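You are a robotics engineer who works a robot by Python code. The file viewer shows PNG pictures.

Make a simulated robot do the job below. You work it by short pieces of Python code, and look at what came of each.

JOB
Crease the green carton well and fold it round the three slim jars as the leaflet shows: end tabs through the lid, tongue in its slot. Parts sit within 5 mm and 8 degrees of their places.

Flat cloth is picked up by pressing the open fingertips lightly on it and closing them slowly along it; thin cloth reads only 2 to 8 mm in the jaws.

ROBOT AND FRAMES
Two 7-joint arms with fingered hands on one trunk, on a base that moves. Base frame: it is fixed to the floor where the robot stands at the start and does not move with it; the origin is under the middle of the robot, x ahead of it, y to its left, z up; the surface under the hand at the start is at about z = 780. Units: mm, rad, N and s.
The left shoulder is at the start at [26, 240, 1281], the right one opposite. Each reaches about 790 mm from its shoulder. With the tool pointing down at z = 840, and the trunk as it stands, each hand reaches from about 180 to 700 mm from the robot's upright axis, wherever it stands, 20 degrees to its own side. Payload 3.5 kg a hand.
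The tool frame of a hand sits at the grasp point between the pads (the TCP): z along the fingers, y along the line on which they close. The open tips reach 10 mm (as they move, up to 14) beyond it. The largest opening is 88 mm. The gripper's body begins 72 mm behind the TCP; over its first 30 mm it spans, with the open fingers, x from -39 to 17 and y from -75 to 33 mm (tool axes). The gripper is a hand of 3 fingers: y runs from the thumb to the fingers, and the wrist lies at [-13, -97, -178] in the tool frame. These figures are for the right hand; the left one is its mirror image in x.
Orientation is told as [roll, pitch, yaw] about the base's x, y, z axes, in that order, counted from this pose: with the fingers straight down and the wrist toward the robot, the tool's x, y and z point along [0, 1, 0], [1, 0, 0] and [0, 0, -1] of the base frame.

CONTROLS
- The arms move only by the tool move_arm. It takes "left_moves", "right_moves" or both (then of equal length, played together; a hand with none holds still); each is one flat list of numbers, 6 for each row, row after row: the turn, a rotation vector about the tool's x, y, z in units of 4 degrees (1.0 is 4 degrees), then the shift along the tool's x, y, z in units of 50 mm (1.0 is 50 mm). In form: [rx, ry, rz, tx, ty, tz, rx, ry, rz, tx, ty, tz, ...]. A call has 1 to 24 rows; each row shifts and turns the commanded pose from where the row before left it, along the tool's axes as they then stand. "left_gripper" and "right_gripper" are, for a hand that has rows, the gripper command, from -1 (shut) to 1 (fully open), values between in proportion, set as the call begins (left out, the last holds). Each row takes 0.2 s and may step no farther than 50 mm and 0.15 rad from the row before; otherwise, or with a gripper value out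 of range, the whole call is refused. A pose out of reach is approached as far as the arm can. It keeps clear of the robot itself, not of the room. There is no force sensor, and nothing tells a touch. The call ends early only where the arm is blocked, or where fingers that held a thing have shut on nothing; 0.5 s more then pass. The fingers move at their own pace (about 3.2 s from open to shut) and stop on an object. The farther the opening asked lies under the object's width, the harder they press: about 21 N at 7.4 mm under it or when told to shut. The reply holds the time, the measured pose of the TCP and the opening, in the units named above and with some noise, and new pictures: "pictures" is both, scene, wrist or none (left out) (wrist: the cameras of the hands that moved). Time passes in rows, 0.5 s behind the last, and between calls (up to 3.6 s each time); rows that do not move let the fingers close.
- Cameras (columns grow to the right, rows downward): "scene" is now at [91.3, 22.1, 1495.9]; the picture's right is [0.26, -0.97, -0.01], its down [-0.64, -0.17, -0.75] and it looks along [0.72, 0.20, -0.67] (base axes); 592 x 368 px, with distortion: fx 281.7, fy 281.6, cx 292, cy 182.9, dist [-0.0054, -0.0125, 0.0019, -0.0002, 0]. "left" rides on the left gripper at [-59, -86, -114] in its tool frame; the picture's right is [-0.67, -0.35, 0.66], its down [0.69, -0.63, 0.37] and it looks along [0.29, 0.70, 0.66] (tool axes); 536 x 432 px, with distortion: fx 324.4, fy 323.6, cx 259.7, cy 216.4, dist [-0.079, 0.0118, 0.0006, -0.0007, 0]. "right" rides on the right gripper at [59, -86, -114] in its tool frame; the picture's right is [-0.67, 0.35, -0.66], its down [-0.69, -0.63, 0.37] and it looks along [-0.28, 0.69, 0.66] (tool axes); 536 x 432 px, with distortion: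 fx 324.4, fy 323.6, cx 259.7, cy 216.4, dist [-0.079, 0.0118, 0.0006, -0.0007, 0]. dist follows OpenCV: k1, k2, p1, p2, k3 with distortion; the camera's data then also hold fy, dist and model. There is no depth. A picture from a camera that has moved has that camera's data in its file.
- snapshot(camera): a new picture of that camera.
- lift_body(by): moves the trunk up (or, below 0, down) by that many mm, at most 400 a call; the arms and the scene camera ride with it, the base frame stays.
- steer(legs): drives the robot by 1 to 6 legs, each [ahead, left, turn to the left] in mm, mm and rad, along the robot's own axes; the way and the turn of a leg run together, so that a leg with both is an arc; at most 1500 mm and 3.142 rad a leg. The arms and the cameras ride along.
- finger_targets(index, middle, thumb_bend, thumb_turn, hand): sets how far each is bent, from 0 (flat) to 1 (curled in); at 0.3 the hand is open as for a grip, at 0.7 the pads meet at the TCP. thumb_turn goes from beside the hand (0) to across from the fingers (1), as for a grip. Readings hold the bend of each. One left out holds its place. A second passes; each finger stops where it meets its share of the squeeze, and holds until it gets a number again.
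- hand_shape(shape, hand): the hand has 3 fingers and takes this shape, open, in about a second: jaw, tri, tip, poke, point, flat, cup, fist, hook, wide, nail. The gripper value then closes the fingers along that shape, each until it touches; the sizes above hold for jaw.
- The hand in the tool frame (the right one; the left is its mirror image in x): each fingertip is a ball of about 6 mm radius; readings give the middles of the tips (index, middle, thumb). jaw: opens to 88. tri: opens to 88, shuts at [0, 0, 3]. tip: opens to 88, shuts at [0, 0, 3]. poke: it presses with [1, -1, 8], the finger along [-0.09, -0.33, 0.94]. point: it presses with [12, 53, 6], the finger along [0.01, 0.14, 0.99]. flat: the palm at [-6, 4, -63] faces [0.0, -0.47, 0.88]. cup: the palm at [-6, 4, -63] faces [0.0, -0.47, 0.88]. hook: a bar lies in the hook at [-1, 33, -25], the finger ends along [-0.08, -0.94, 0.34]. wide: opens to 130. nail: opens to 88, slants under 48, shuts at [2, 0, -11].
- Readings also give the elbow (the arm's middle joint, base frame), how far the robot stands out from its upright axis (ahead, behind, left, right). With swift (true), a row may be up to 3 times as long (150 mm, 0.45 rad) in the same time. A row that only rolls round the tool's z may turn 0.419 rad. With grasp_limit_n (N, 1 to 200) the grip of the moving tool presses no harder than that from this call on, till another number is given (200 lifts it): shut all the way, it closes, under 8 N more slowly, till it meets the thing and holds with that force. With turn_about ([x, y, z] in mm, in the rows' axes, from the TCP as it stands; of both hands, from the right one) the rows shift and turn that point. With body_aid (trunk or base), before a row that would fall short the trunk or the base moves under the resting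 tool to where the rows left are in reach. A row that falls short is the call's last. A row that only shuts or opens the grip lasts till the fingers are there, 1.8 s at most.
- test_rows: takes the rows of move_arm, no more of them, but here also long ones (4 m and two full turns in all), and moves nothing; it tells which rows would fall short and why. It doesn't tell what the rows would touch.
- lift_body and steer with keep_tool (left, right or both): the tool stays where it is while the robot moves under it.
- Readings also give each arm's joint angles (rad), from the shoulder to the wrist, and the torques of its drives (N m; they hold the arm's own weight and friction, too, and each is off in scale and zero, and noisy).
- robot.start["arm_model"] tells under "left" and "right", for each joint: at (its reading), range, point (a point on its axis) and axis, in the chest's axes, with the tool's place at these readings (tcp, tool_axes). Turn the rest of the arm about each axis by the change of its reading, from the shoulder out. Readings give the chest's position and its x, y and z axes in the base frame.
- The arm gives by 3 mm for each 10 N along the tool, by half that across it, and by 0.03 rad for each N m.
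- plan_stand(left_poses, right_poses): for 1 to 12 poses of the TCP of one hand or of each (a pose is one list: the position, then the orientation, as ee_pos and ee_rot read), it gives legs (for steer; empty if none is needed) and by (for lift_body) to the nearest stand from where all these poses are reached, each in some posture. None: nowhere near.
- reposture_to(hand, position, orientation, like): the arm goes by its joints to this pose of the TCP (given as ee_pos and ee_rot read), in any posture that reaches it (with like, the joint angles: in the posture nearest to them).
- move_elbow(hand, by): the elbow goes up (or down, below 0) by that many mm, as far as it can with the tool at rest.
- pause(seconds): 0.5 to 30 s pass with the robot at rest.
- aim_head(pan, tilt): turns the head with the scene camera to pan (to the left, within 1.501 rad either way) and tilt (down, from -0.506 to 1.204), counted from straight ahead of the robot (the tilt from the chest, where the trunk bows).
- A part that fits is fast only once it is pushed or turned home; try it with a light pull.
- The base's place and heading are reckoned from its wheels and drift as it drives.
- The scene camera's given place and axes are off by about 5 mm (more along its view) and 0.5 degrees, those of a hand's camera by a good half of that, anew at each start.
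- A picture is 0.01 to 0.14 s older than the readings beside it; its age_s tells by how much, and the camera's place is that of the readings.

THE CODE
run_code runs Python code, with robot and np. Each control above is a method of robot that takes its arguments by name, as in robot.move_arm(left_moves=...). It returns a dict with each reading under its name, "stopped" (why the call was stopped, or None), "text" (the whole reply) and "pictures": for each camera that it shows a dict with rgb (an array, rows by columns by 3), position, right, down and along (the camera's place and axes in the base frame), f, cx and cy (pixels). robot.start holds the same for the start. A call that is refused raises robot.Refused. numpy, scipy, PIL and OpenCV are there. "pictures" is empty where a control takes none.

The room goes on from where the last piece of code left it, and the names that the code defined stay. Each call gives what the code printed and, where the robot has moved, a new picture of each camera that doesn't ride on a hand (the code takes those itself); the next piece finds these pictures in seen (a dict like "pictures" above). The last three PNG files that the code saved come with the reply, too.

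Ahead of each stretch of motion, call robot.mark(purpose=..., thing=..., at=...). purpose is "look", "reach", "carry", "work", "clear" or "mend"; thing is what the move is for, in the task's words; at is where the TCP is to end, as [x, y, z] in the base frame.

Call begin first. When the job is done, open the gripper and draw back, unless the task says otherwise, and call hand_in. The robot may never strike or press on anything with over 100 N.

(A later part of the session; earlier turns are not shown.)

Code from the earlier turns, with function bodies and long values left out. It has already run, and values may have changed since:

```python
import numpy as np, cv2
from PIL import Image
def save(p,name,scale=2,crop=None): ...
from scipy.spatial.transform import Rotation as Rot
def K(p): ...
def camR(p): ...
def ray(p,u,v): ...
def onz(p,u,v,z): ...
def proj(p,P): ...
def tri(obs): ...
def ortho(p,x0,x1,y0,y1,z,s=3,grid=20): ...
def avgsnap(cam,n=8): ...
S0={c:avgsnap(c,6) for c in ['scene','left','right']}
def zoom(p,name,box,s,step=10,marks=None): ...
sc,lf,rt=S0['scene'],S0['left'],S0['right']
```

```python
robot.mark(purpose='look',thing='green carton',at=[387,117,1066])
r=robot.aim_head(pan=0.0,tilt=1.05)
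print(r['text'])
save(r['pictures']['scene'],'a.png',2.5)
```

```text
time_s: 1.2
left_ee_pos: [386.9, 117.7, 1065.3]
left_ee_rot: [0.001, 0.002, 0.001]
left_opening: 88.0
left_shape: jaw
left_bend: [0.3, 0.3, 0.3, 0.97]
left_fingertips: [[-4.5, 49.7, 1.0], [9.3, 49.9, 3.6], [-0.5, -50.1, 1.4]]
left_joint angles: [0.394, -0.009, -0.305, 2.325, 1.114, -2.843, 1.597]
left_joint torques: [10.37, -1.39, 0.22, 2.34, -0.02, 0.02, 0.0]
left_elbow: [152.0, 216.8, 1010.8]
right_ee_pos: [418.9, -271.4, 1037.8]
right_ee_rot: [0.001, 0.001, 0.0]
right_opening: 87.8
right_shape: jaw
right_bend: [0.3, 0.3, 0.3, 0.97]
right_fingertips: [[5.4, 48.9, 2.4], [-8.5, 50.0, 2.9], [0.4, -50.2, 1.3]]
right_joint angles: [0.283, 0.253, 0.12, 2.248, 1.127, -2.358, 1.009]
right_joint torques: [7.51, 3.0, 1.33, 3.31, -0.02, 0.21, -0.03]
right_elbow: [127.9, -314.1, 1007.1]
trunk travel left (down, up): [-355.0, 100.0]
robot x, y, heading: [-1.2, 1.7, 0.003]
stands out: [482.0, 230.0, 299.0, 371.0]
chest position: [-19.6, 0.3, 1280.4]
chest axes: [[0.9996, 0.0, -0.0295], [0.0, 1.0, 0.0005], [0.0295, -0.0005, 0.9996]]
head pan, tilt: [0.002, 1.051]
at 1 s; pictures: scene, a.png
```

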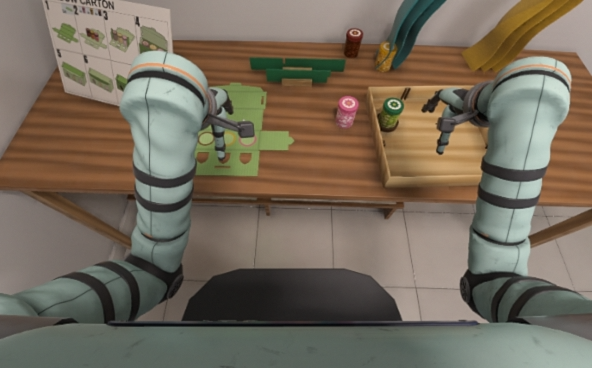

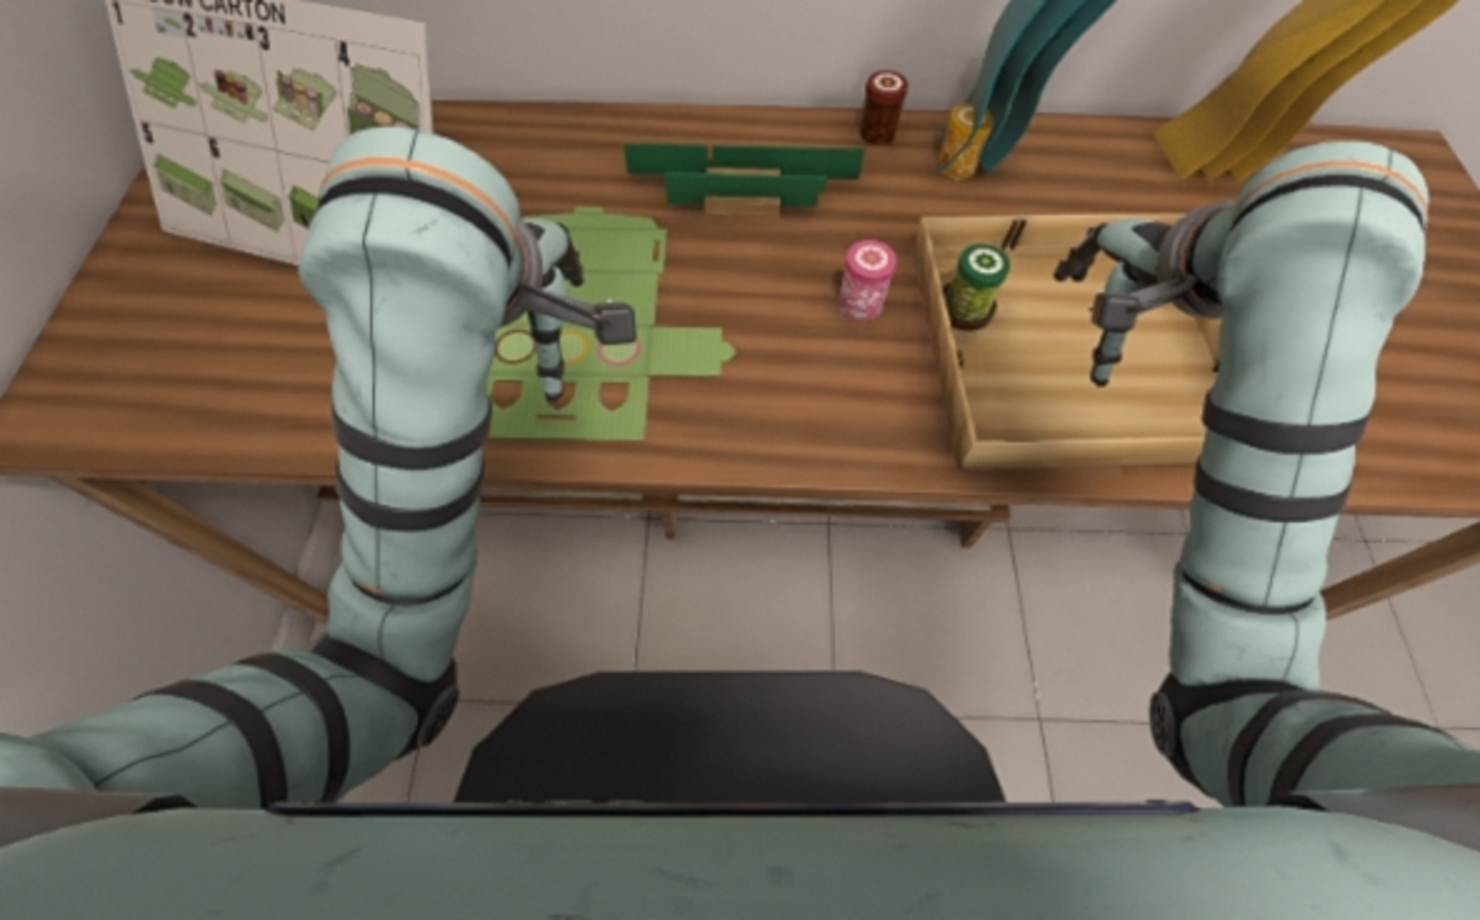

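```python
from scipy.spatial.transform import Slerp
from scipy.optimize import least_squares
np.set_printoptions(precision=2,suppress=True,linewidth=160)
sc1=avgsnap('scene',6)
R0=np.array([[0,1,0],[1,0,0],[0,0,-1.]]).T
def RPY(r,p,y): return Rot.from_euler('xyz',[r,p,y]).as_matrix()@R0
def D(r,p,y): return RPY(*np.radians([r,p,y]))
def toRPY(R): return Rot.from_matrix(R@R0.T).as_euler('xyz')
last=r
def meas(h,r=None):
    r=r or last
    return np.array(r[h+'_ee_pos'],float),RPY(*r[h+'_ee_rot'])
AM=robot.start['arm_model']
def fk_c(h,q,pts=False):
    m=AM[h];R=np.eye(3);t=np.zeros(3);P=[]
    for i in range(7):
        a=np.array(m['axis'][i]);a=a/np.linalg.norm(a);p=np.array(m['point'][i])
        P.append(R@p+t)
        Ri=cv2.Rodrigues(a*(q[i]-m['at'][i]))[0]
        t=t+R@(p-Ri@p);R=R@Ri
    out=(R@np.array(m['tcp'])+t,R@np.array(m['tool_axes']).T)
    return out+(np.array(P),) if pts else out
def chest(r=None):
    r=r or last
    return np.array(r['chest position'],float),np.array(r['chest axes'],float).T
def fk(h,q,ch=None):
    c,Rc=ch or chest();p,R,P=fk_c(h,q,True);return Rc@p+c,Rc@R,P@Rc.T+c
for h in ['left','right']:
    p,R,P=fk(h,last[h+'_joint angles']);print(p,toRPY(R),meas(h)[0]);print(P)
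def ik(h,p,R,q0=None,ch=None):
    m=AM[h];lo,hi=np.array(m['range']).T
    q0=np.clip(np.array(q0 if q0 is not None else last[h+'_joint angles']),lo+.03,hi-.03)
    def f(q):
        pp,RR,_=fk(h,q,ch);return np.r_[pp-p,200*cv2.Rodrigues(RR@R.T)[0].ravel(),1.0*(q-q0)]
    s=least_squares(f,q0,bounds=(lo+.02,hi-.02),max_nfev=60)
    return s.x,float(np.linalg.norm(s.fun[:6]))
Lp=[[590,380,800,0,0,0],[460,200,800,0,0,0],[760,200,800,0,0,0]]
Rp=[[590,0,800,0,0,0],[460,200,800,0,0,0],[830,200,800,0,0,0]]
print(robot.plan_stand(left_poses=Lp,right_poses=Rp)['text'])
print(robot.plan_stand(right_poses=[[991,-215,840,0,-0.9,0],[919,-321,840,0,-0.9,0],[590,256,840,0,-0.9,0.5]])['text'])
print(robot.plan_stand(right_poses=[[991,-215,840,0,0,0],[919,-321,840,0,0,0],[590,256,840,0,0,0.5]])['text'])
print(robot.plan_stand(right_poses=[[991,-215,840,0,0,0]])['text'])
print(robot.test_rows(left_moves=[0,0,0,5,0,1]))
```

```text
[ 385.59  119.63 1067.66] [-0.  0. -0.] [ 386.9  117.7 1065.3]
[[  18.42  174.   1280.47]
 [  26.13  240.9  1281.66]
 [  56.84  238.21 1196.77]
 [ 153.11  219.98 1007.81]
 [ 212.82  186.1  1074.79]
 [ 288.83  132.65 1245.52]
 [ 321.89  132.5  1201.58]]
[ 416.95 -270.14 1039.91] [-0.  0. -0.] [ 418.9 -271.4 1037.8]
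[[  18.42 -172.   1280.39]
 [  24.07 -239.2  1281.  ]
 [  46.83 -260.76 1196.3 ]
 [ 127.98 -312.04 1006.37]
 [ 205.19 -306.71 1063.05]
 [ 320.35 -282.81 1217.85]
 [ 353.32 -282.79 1173.92]]
legs: [[225.0, 225.0, 0.0]]
by: -100.0
legs: [[150.0, 75.0, 0.0], [0.0, 0.0, 0.262]]
by: -300.0
legs: [[225.0, 75.0, 0.0], [0.0, 0.0, 0.524]]
by: -200.0
legs: [[225.0, -75.0, 0.0], [0.0, 0.0, 0.524]]
by: -200.0
{'stopped': None, 'text': 'every row is in reach\nleft fingertips at the last pose, as now bent (base frame): [[435.0, 364.0, 1015.0], [436.0, 378.0, 1014.0], [336.0, 369.0, 1016.0]]', 'every row is in reach': '', 'left fingertips at the last pose, as now bent (base frame)': [[435.0, 364.0, 1015.0], [436.0, 378.0, 1014.0], [336.0, 369.0, 1016.0]], 'pictures': {}}
at 1 s; pictures: scene
```

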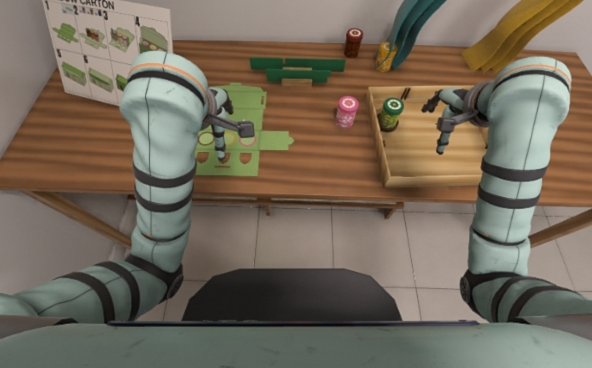

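```python
print('leaf TR',tri([(sc,262.5,127),(lf,102,161)]))
CMD={h:(meas(h,robot.start)[0],R0.copy()) for h in ['left','right']}
def interp(a,b,t):
    w=Rot.from_matrix(a[1].T@b[1]).as_rotvec()
    return (a[0]+(np.array(b[0],float)-a[0])*t, a[1]@Rot.from_rotvec(w*t).as_matrix())
def nsteps(a,b,v=45,w=0.14):
    return max(1,int(np.ceil(max(np.linalg.norm(np.array(b[0])-a[0])/v,Rot.from_matrix(a[1].T@b[1]).magnitude()/w)-1e-6)))
def path(a,wps,v=45,w=0.14):
    out=[]
    for wp in wps:
        b=(np.array(wp[0],float),wp[1] if len(wp)>1 and wp[1] is not None else a[1])
        n=nsteps(a,b,wp[2] if len(wp)>2 else v,w)
        out+=[interp(a,b,(i+1)/n) for i in range(n)];a=b
    return out
def torows(a,P):
    rows=[]
    for b in P:
        rows.append(list(Rot.from_matrix(a[1].T@b[1]).as_rotvec()/np.radians(4))+list(a[1].T@(b[0]-a[0])/50));a=b
    return rows
def flat(rows): return [float(round(x,5)) for r in rows for x in r]
def resample(a,P,n):
    Q=[a]+list(P);out=[]
    for i in range(1,n+1):
        s=i*len(P)/n;k=min(int(s),len(P)-1);out.append(interp(Q[k],Q[k+1],s-k))
    return out
def tips(h,r=None):
    r=r or last;p,R=meas(h,r);return np.array(r[h+'_fingertips'])@R.T+p
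def show(hs=('left','right')):
    for h in hs:
        p,R=meas(h)
        print(h,'pos',p,'err',p-CMD[h][0],'rpy',np.degrees(toRPY(R)).round(1),'rerr',round(np.degrees(Rot.from_matrix(R.T@CMD[h][1]).magnitude()),2),'open',last[h+'_opening'],'\n   q',last[h+'_joint angles'],'tau',last[h+'_joint torques'],'elbow',last[h+'_elbow'])
def run(L=None,Rr=None,lg=None,rg=None,sync=True,quiet=False,**kw):
    global last
    P={'left':L,'right':Rr};P={h:list(v) for h,v in P.items() if v}
    n=max(len(v) for v in P.values())
    for h in P:
        if len(P[h])<n: P[h]=resample(CMD[h],P[h],n) if sync else P[h]+[P[h][-1]]*(n-len(P[h]))
    nch=int(np.ceil(n/24));sz=int(np.ceil(n/nch))
    for i in range(0,n,sz):
        a=dict(kw)
        for h in P: a[h+'_moves']=flat(torows(CMD[h],P[h][i:i+sz]))
        if i==0:
            if lg is not None:a['left_gripper']=lg
            if rg is not None:a['right_gripper']=rg
        last=robot.move_arm(**a)
        for h in P: CMD[h]=P[h][i:i+sz][-1]
        if last['stopped']:
            print('STOPPED',last['text'])
            for h in P: CMD[h]=meas(h)
            raise RuntimeError('stopped')
    if not quiet: show(list(P))
    return last
def test(L=None,Rr=None):
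    a={}
    for h,P in (('left',L),('right',Rr)):
        if P: a[h+'_moves']=flat(torows(CMD[h],[(np.array(p[0],float),p[1]) for p in P]))
    t=robot.test_rows(**a)['text'];print(t);return t
def handcam(h,pose):
    p,R=pose;s=S0[h];p0,Rr=meas(h,robot.start)
    T=R@Rr.T;c=dict(s);c['position']=p+T@(s['position']-p0)
    for k in ['right','down','along']:c[k]=T@s[k]
    return c
LEAF=np.array([[787,763,780],[660,350,780],[750,322,1060],[877,735,1060]])
for pose in [((430,520,1000),D(0,0,0)),((470,560,960),D(0,0,0)),((470,560,960),D(0,-10,10)),((480,560,940),D(0,-15,10)),((470,480,950),D(0,-15,25))]:
    c=handcam('left',(np.array(pose[0],float),pose[1]));print(proj(c,LEAF).round().tolist())
test(L=[((450,300,1000),D(0,-20,30))])
p=np.array([450,300,1000]);print(np.array(last['left_fingertips'])@D(0,-20,30).T+p)
```

```text
leaf TR (array([ 817.01,  320.16, 1037.06]), [1.28, 1.28])
[[188.0, 243.0], [401.0, 98.0], [246.0, -134.0], [45.0, 135.0]]
[[188.0, 236.0], [439.0, 63.0], [261.0, -244.0], [25.0, 111.0]]
[[235.0, 227.0], [521.0, 79.0], [355.0, -252.0], [105.0, 91.0]]
[[241.0, 239.0], [540.0, 80.0], [354.0, -249.0], [115.0, 99.0]]
[[249.0, 212.0], [530.0, 126.0], [365.0, -246.0], [142.0, 75.0]]
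every row is in reach
left fingertips at the last pose, as now bent (base frame): [[492.0, 320.0, 1017.0], [486.0, 333.0, 1016.0], [409.0, 278.0, 984.0]]
[[ 492.99  319.63 1016.06]
 [ 487.02  332.12 1013.68]
 [ 409.89  276.27  981.55]]
at 1 s; pictures: scene
```

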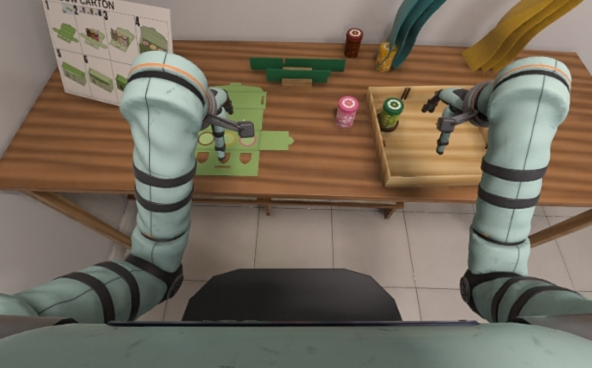

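```python
def basepose(r=None):
    r=r or last;return np.array(r['robot x, y, heading'],float)
def resync(hs=('left','right'),n=1):
    for h in hs: CMD[h]=meas(h)
robot.mark(purpose='reach',thing='green carton',at=[537,307,1066])
last=robot.steer(legs=[[150,190,-0.015]])
print(last['text'])
resync()
LEAF=np.array([[787,763,780],[690,355,780],[817,320,1037],[914,728,1037]])
pose=(np.array([575,555,1025.]),D(0,-29,5))
print(proj(handcam('left',pose),LEAF).round().tolist())
t=test(L=[pose])
if 'every row' in t:
    robot.mark(purpose='look',thing='leaflet',at=list(pose[0]))
    run(L=path(CMD['left'],[pose]))
    lf2=avgsnap('left',8);sc2=avgsnap('scene',6)
    save(lf2,'a.png',2.5);save(sc2,'b.png',2.5)
```

```text
time_s: 3.6
left_ee_pos: [541.0, 302.4, 1065.1]
left_ee_rot: [0.002, 0.002, -0.011]
left_opening: 88.0
left_shape: jaw
left_bend: [0.3, 0.3, 0.3, 0.97]
left_fingertips: [[-4.5, 49.7, 1.0], [9.3, 49.9, 3.6], [-0.5, -50.1, 1.4]]
left_joint angles: [0.394, -0.012, -0.304, 2.325, 1.114, -2.847, 1.597]
left_joint torques: [10.12, -2.06, -0.22, 2.63, -0.03, -0.07, 0.03]
left_elbow: [307.1, 401.9, 1008.5]
right_ee_pos: [568.1, -88.5, 1037.4]
right_ee_rot: [0.0, 0.004, -0.012]
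right_opening: 87.8
right_shape: jaw
right_bend: [0.3, 0.3, 0.3, 0.97]
right_fingertips: [[5.4, 48.9, 2.4], [-8.5, 50.0, 2.9], [0.4, -50.2, 1.3]]
right_joint angles: [0.283, 0.253, 0.12, 2.25, 1.127, -2.36, 1.011]
right_joint torques: [7.04, 2.49, 1.7, 3.54, 0.03, 0.21, 0.06]
right_elbow: [273.8, -128.1, 1007.4]
trunk travel left (down, up): [-355.0, 100.0]
robot x, y, heading: [155.1, 187.5, -0.009]
stands out: [483.0, 261.0, 300.0, 370.0]
chest position: [133.1, 187.7, 1280.3]
chest axes: [[0.9995, -0.0109, -0.0301], [0.0109, 0.9999, -0.0001], [0.0301, -0.0002, 0.9995]]
head pan, tilt: [0.002, 1.051]
[[303.0, 366.0], [654.0, 217.0], [442.0, -36.0], [201.0, 208.0]]
every row is in reach
left fingertips at the last pose, as now bent (base frame): [[618.0, 553.0, 1049.0], [618.0, 567.0, 1049.0], [531.0, 550.0, 1002.0]]
left pos [ 572.3  552.4 1025. ] err [-2.7 -2.6  0. ] rpy [  0.1 -28.8   4.7] rerr 0.32 open 88.1 
   q [-0.218, 0.812, 0.049, 2.274, 0.487, -1.009, 0.937] tau [5.11, 7.4, 3.12, 2.89, -0.15, 0.23, 0.04] elbow [138.0, 644.8, 1077.7]
at 6 s; pictures: scene, a.png, b.png
```

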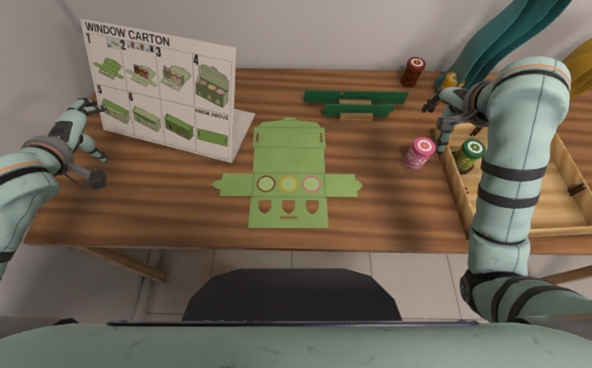

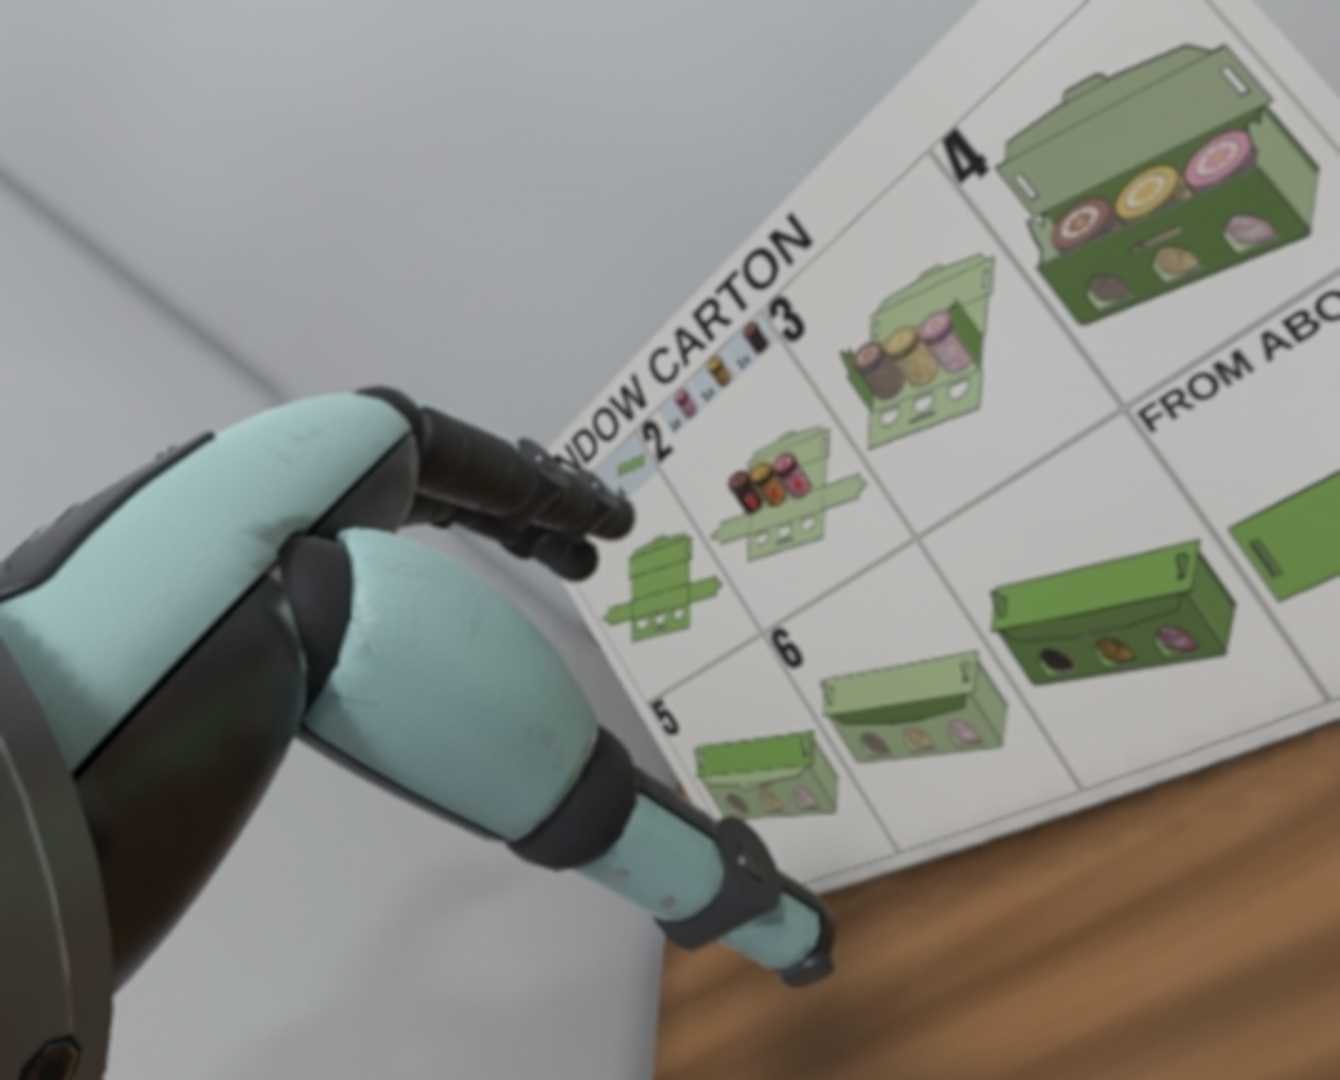

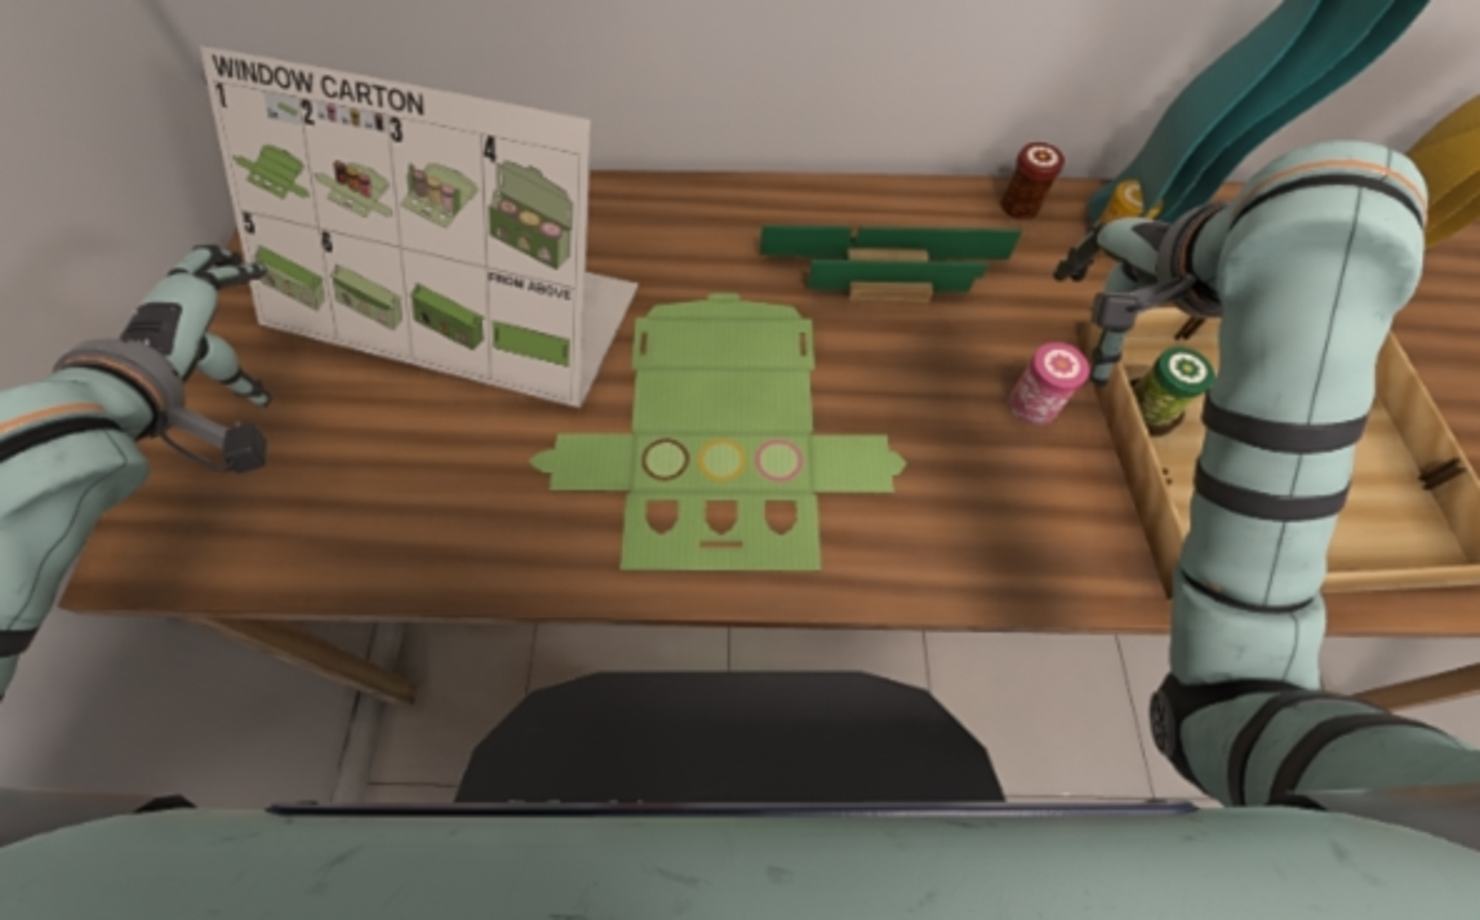

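```python
print(last['text'])
src=np.array([[930,150],[1125,408],[762,635],[648,420]],np.float32)/2.5
src=np.array([[930,150],[1328,700],[897,852],[645,422]],np.float32)/2.5
dst=np.array([[1200,50],[1200,1010],[400,1010],[400,50]],np.float32)
H=cv2.getPerspectiveTransform(src,dst)
im=cv2.warpPerspective(lf2['rgb'],H,(1650,1050),flags=cv2.INTER_CUBIC)
Image.fromarray(im).save('a.png')
Image.fromarray(ortho(sc2,400,900,-60,440,781,2.6)).save('b.png')
```

```text
time_s: 5.9
left_ee_pos: [572.3, 552.4, 1025.0]
left_ee_rot: [0.002, -0.503, 0.082]
left_opening: 88.1
left_shape: jaw
left_bend: [0.3, 0.3, 0.3, 0.97]
left_fingertips: [[-4.5, 49.7, 1.0], [9.3, 49.9, 3.6], [-0.5, -50.1, 1.4]]
left_joint angles: [-0.218, 0.812, 0.049, 2.274, 0.487, -1.009, 0.937]
left_joint torques: [5.11, 7.4, 3.12, 2.89, -0.15, 0.23, 0.04]
left_elbow: [138.0, 644.8, 1077.7]
right_ee_pos: [566.3, -87.9, 1037.2]
right_ee_rot: [0.0, 0.002, -0.012]
right_opening: 87.8
right_shape: jaw
right_bend: [0.3, 0.3, 0.3, 0.97]
right_fingertips: [[5.4, 48.9, 2.4], [-8.5, 50.0, 2.9], [0.4, -50.2, 1.3]]
right_joint angles: [0.283, 0.253, 0.12, 2.246, 1.126, -2.356, 1.009]
right_joint torques: [7.32, 2.95, 1.62, 3.51, 0.03, 0.25, 0.0]
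right_elbow: [277.1, -127.3, 1003.6]
left joints allow a turn about the tool's z of: [0.873, -1.396]
trunk travel left (down, up): [-355.0, 100.0]
robot x, y, heading: [154.9, 187.4, -0.009]
stands out: [482.0, 261.0, 536.0, 370.0]
chest position: [131.9, 186.9, 1279.6]
chest axes: [[0.9995, -0.011, -0.0288], [0.0109, 0.9999, -0.0006], [0.0289, 0.0003, 0.9996]]
head pan, tilt: [0.002, 1.051]
at 6 s; pictures: a.png, b.png
```

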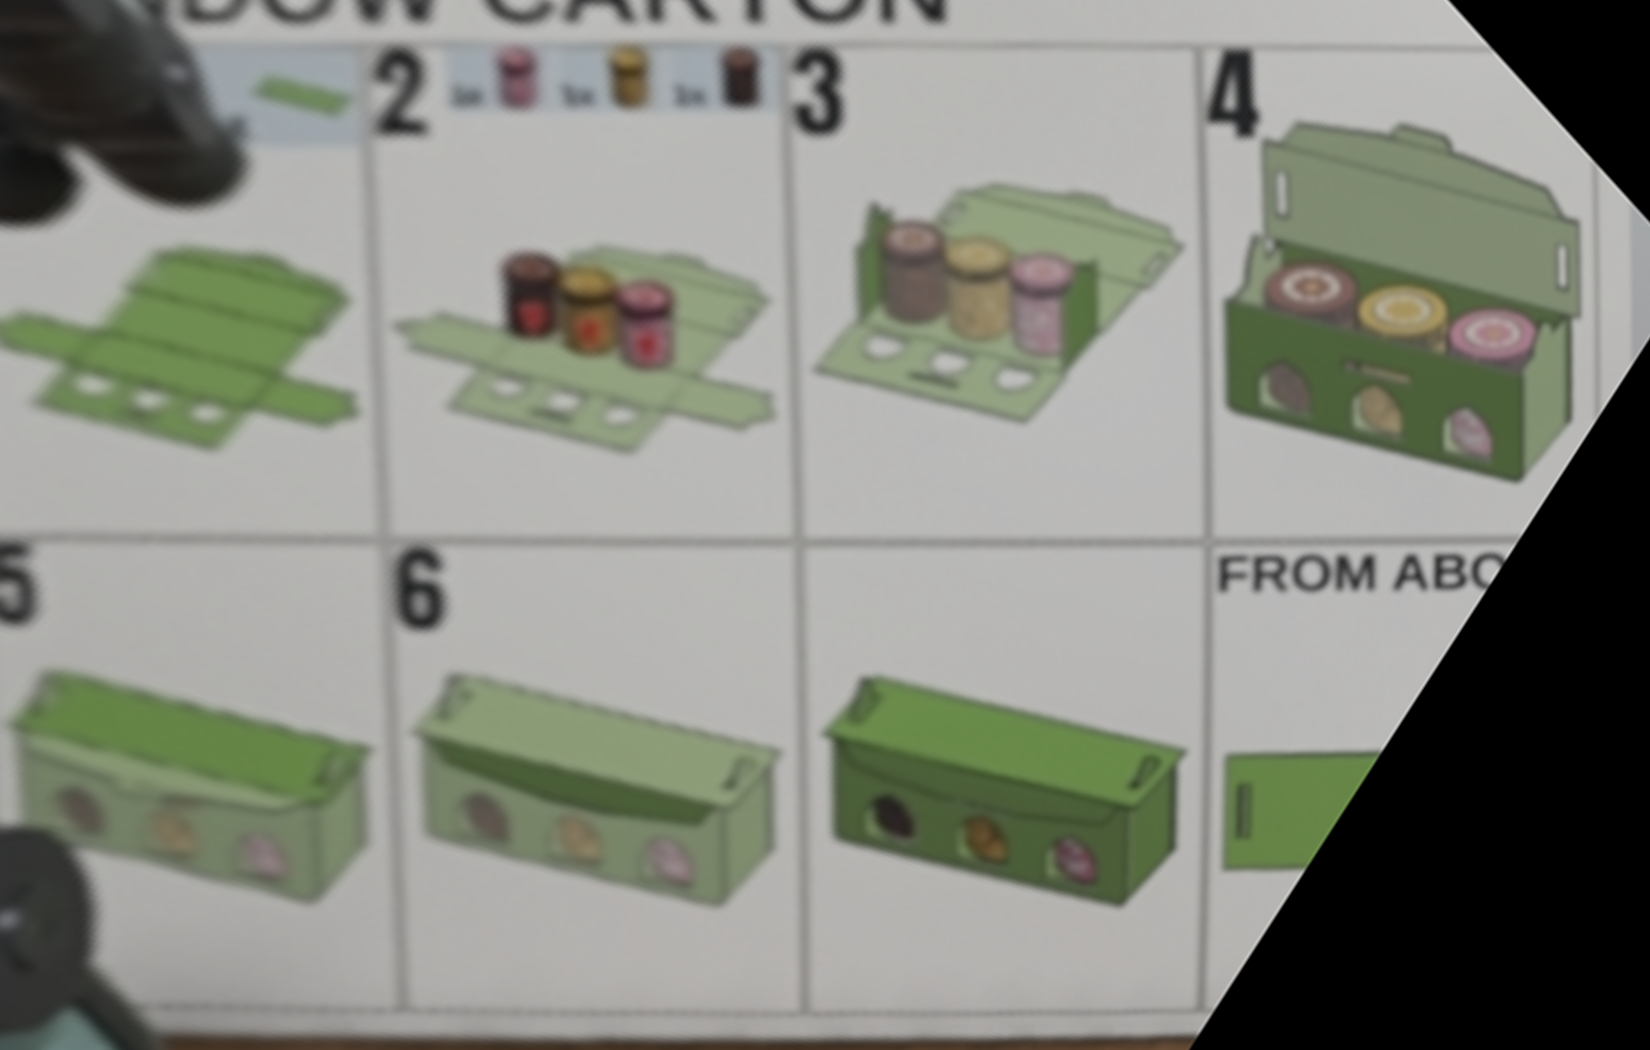

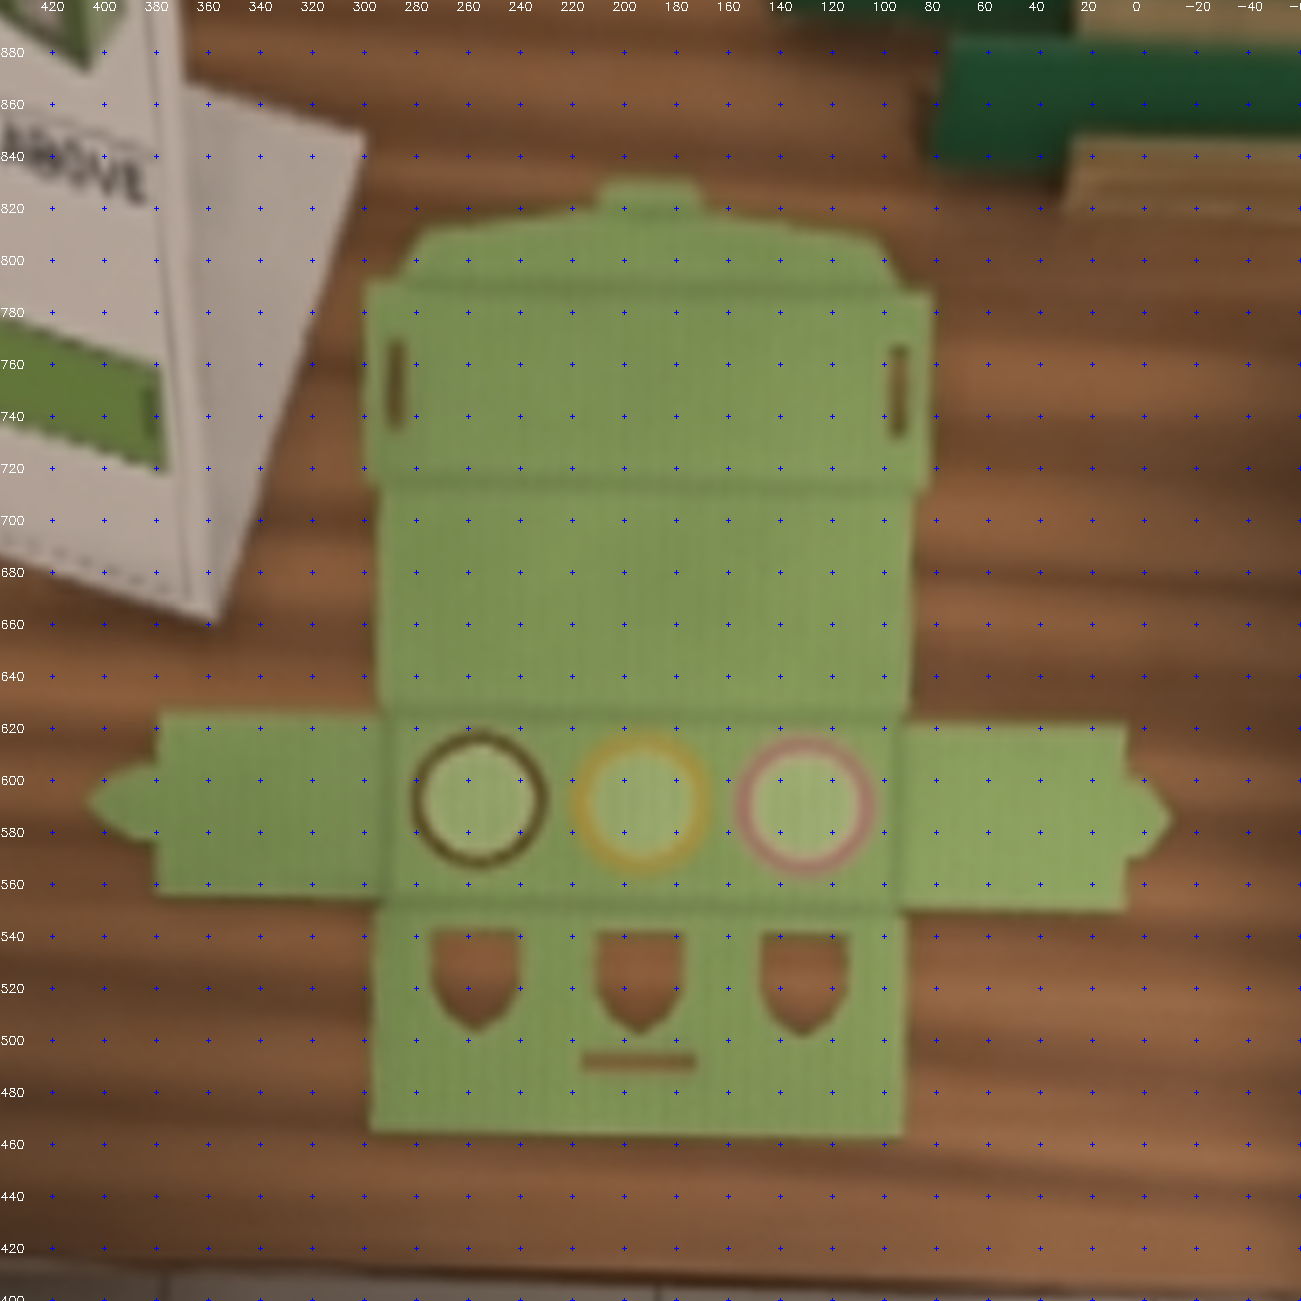

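```python
robot.mark(purpose='reach',thing='green carton',at=[566,-88,907])
last=robot.lift_body(by=-130)
print(last['text'])
last=robot.hand_shape(shape='nail',hand='right')
print(last['right_fingertips'],last['right_bend'],last['right_opening'])
resync()
rt3=avgsnap('right',6);save(rt3,'a.png',2.5)
```

```text
time_s: 8.0
left_ee_pos: [574.3, 553.3, 899.7]
left_ee_rot: [0.002, -0.505, 0.082]
left_opening: 88.1
left_shape: jaw
left_bend: [0.3, 0.3, 0.3, 0.97]
left_fingertips: [[-4.5, 49.7, 1.0], [9.3, 49.9, 3.6], [-0.5, -50.1, 1.4]]
left_joint angles: [-0.232, 0.689, 0.204, 2.382, 0.571, -1.042, 0.794]
left_joint torques: [1.57, 6.55, 2.7, 2.85, -0.13, 0.34, -0.04]
left_elbow: [135.6, 620.4, 923.3]
right_ee_pos: [566.5, -88.6, 908.5]
right_ee_rot: [-0.004, 0.003, -0.012]
right_opening: 87.8
right_shape: jaw
right_bend: [0.3, 0.3, 0.3, 0.97]
right_fingertips: [[5.4, 48.9, 2.4], [-8.5, 50.0, 2.9], [0.4, -50.2, 1.3]]
right_joint angles: [0.302, 0.712, -0.044, 2.384, 1.302, -2.166, 1.346]
right_joint torques: [5.86, 5.1, 3.77, 2.1, -0.21, 0.19, 0.0]
right_elbow: [284.7, -245.8, 924.3]
trunk travel left (down, up): [-225.0, 230.0]
robot x, y, heading: [155.0, 187.4, -0.009]
stands out: [481.0, 261.0, 510.0, 504.0]
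chest position: [165.0, 186.5, 1147.9]
chest axes: [[0.99, -0.0109, -0.1407], [0.011, 0.9999, -0.0001], [0.1406, -0.0014, 0.9901]]
head pan, tilt: [0.002, 1.051]
[[0.5, 49.1, 2.5], [-6.6, -3.2, -38.0], [0.4, -50.2, 1.3]] [0.31, 0.92, 0.33, 0.97] 83.0
at 9 s; pictures: scene, a.png
```

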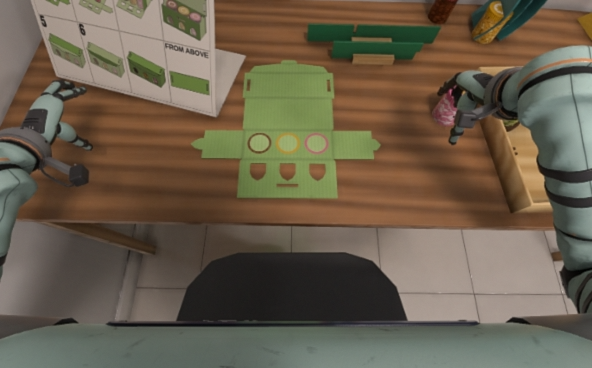

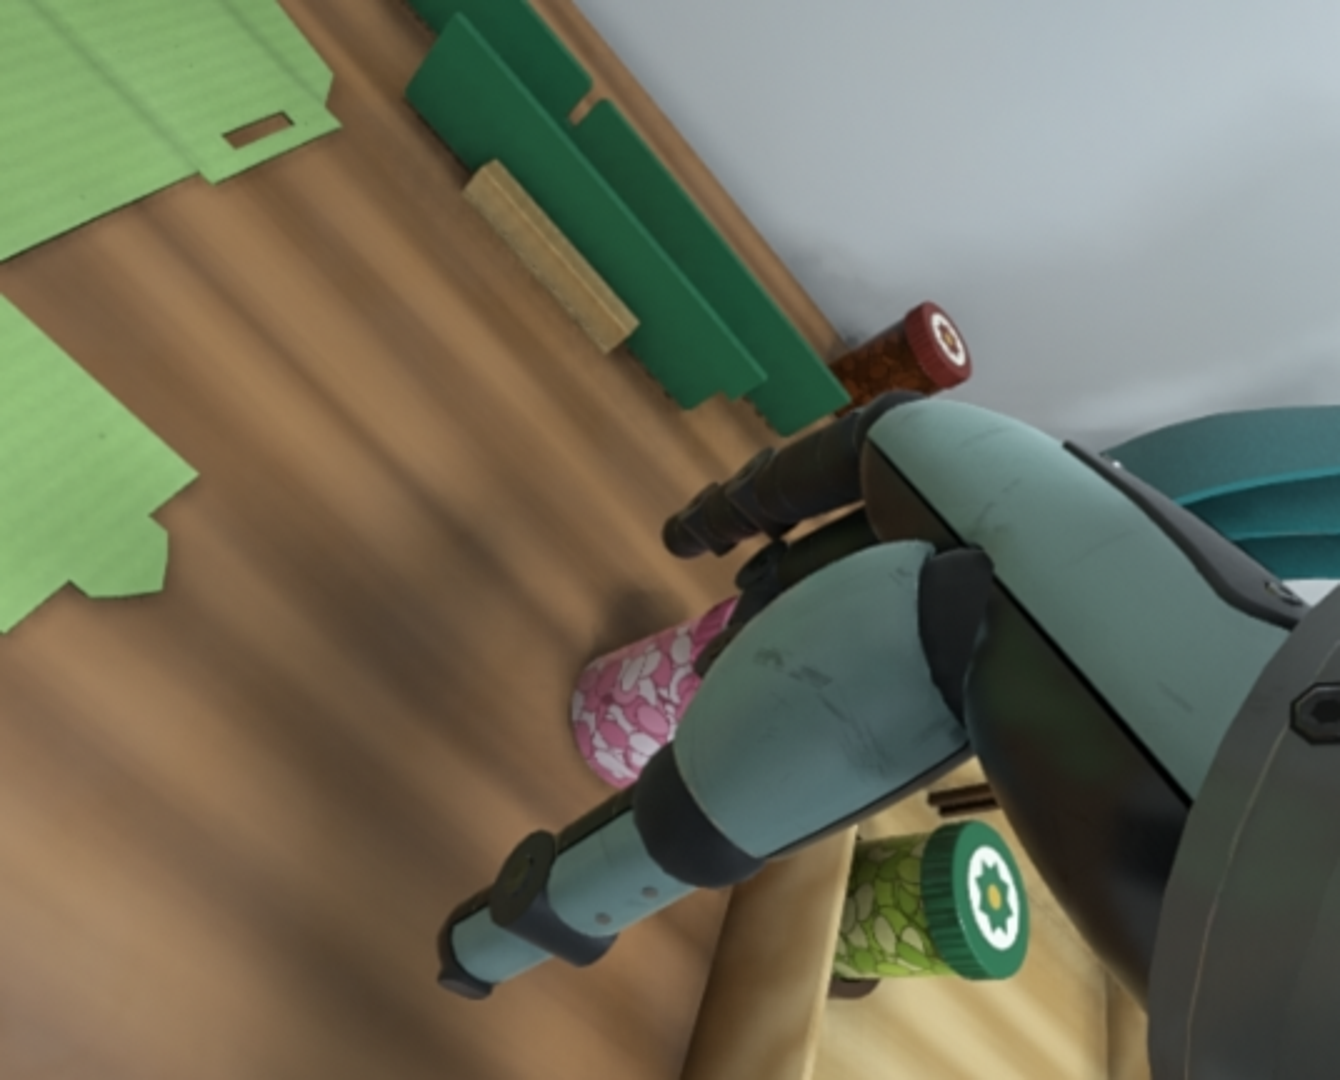

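```python
G=dict(W=36.5,L=97.5,HF=87.5,HB=87.5,LID=75.,FL=29.,TG=13.,HE=88.)
CP=dict(x=588.,y=193.5,z=781.,yaw=-1.05)
ANG=dict(F=0,B=0,Lid=0,Fl=0,T=0,EL=0,ER=0)
def CR(cp=None): return Rot.from_euler('z',(cp or CP)['yaw'],degrees=True).as_matrix()
def C(a,b,z=0,cp=None):
    cp=cp or CP;return CR(cp)@np.array([a,b,z],float)+[cp['x'],cp['y'],cp['z']]
def toC(P,cp=None):
    cp=cp or CP;return (np.array(P,float)-[cp['x'],cp['y'],cp['z']])@CR(cp)
def model(ang=None,cp=None,g=None):
    A=dict(ANG);A.update(ang or {});g=g or G;cp=cp or CP;o={}
    def pan(name,O,u,w,polys):
        for i,pl in enumerate(polys):
            o[name+(str(i) if i else '')]=np.array([np.array(O)+np.array(u)*s+np.array(w)*t for s,t in pl])
    def rect(s0,s1,t0,t1): return [(s0,t0),(s1,t0),(s1,t1),(s0,t1),(s0,t0)]
    cs=lambda d:(np.cos(np.radians(d)),np.sin(np.radians(d)))
    Y=(0,1,0)
    pan('base',(0,0,0),(1,0,0),Y,[rect(-g['W'],g['W'],-g['L'],g['L'])]+[[(3.3+25.5*np.cos(t),b+25.5*np.sin(t)) for t in np.linspace(0,2*np.pi,25)] for b in (62,0,-62)])
    c,s=cs(A['F']);pan('F',(-g['W'],0,0),(-c,0,s),Y,[rect(0,g['HF'],-101.5,101.5),rect(56.5,63,-22.5,22.5)]+[[(10,b-17),(30,b-17),(42,b-11.5),(49,b),(42,b+11.5),(30,b+17),(10,b+17),(10,b-17)] for b in (62,0,-62)])
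    O=np.array([g['W'],0,0.]);t=A['B'];c,s=cs(t);u=np.array([c,0,s]);pan('B',O,u,Y,[rect(0,g['HB'],-101.5,101.5)])
    O=O+u*g['HB'];t+=A['Lid'];c,s=cs(t);u=np.array([c,0,s]);pan('Lid',O,u,Y,[rect(0,g['LID'],-108,108),rect(18.5,54.5,92.7,99.3),rect(18.5,54.5,-92.7,-99.3)])
    O=O+u*g['LID'];t+=A['Fl'];c,s=cs(t);u=np.array([c,0,s]);pan('Fl',O,u,Y,[[(0,-97),(20,-86),(g['FL'],-20),(g['FL'],20),(20,86),(0,97)]])
    O=O+u*g['FL'];t+=A['T'];c,s=cs(t);u=np.array([c,0,s]);pan('T',O,u,Y,[[(0,-20),(g['TG'],-16.5),(g['TG'],16.5),(0,20)]])
    for nm,sg,tl in (('EL',1,26),('ER',-1,18)):
        c,s=cs(A[nm]);H=g['HE'];pan(nm,(0,sg*g['L'],0),(0,sg*c,s),(1,0,0),[[(0,-35.3),(H,-35.3),(H,-14.3),(H+6,-14.3),(H+tl,0),(H+6,14.3),(H,14.3),(H,35.3),(0,35.3)]])
    return {k:v@CR(cp).T+[cp['x'],cp['y'],cp['z']] for k,v in o.items()}
sc3=avgsnap('scene',8)
zoom(sc3,'a.png',(180,50,400,210),6,0,list(model().values()))
zoom(rt3,'b.png',(0,0,200,270),5,0,list(model().values()))
zoom(rt3,'c.png',(60,20,150,90),14,0)
PL=(C(0,150,45),D(0,0,-45));PR=(C(-112,-31,45),D(0,0,-1))
test(L=[PL],Rr=[PR])
```

```text
every row is in reach
left fingertips at the last pose, as now bent (base frame): [[622.0, 305.0, 824.0], [633.0, 314.0, 823.0], [556.0, 379.0, 825.0]]
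right fingertips at the last pose, as now bent (base frame): [[523.0, 164.0, 826.0], [471.0, 158.0, 866.0], [424.0, 165.0, 827.0]]
at 9 s; pictures: scene, a.png, b.png, c.png
```

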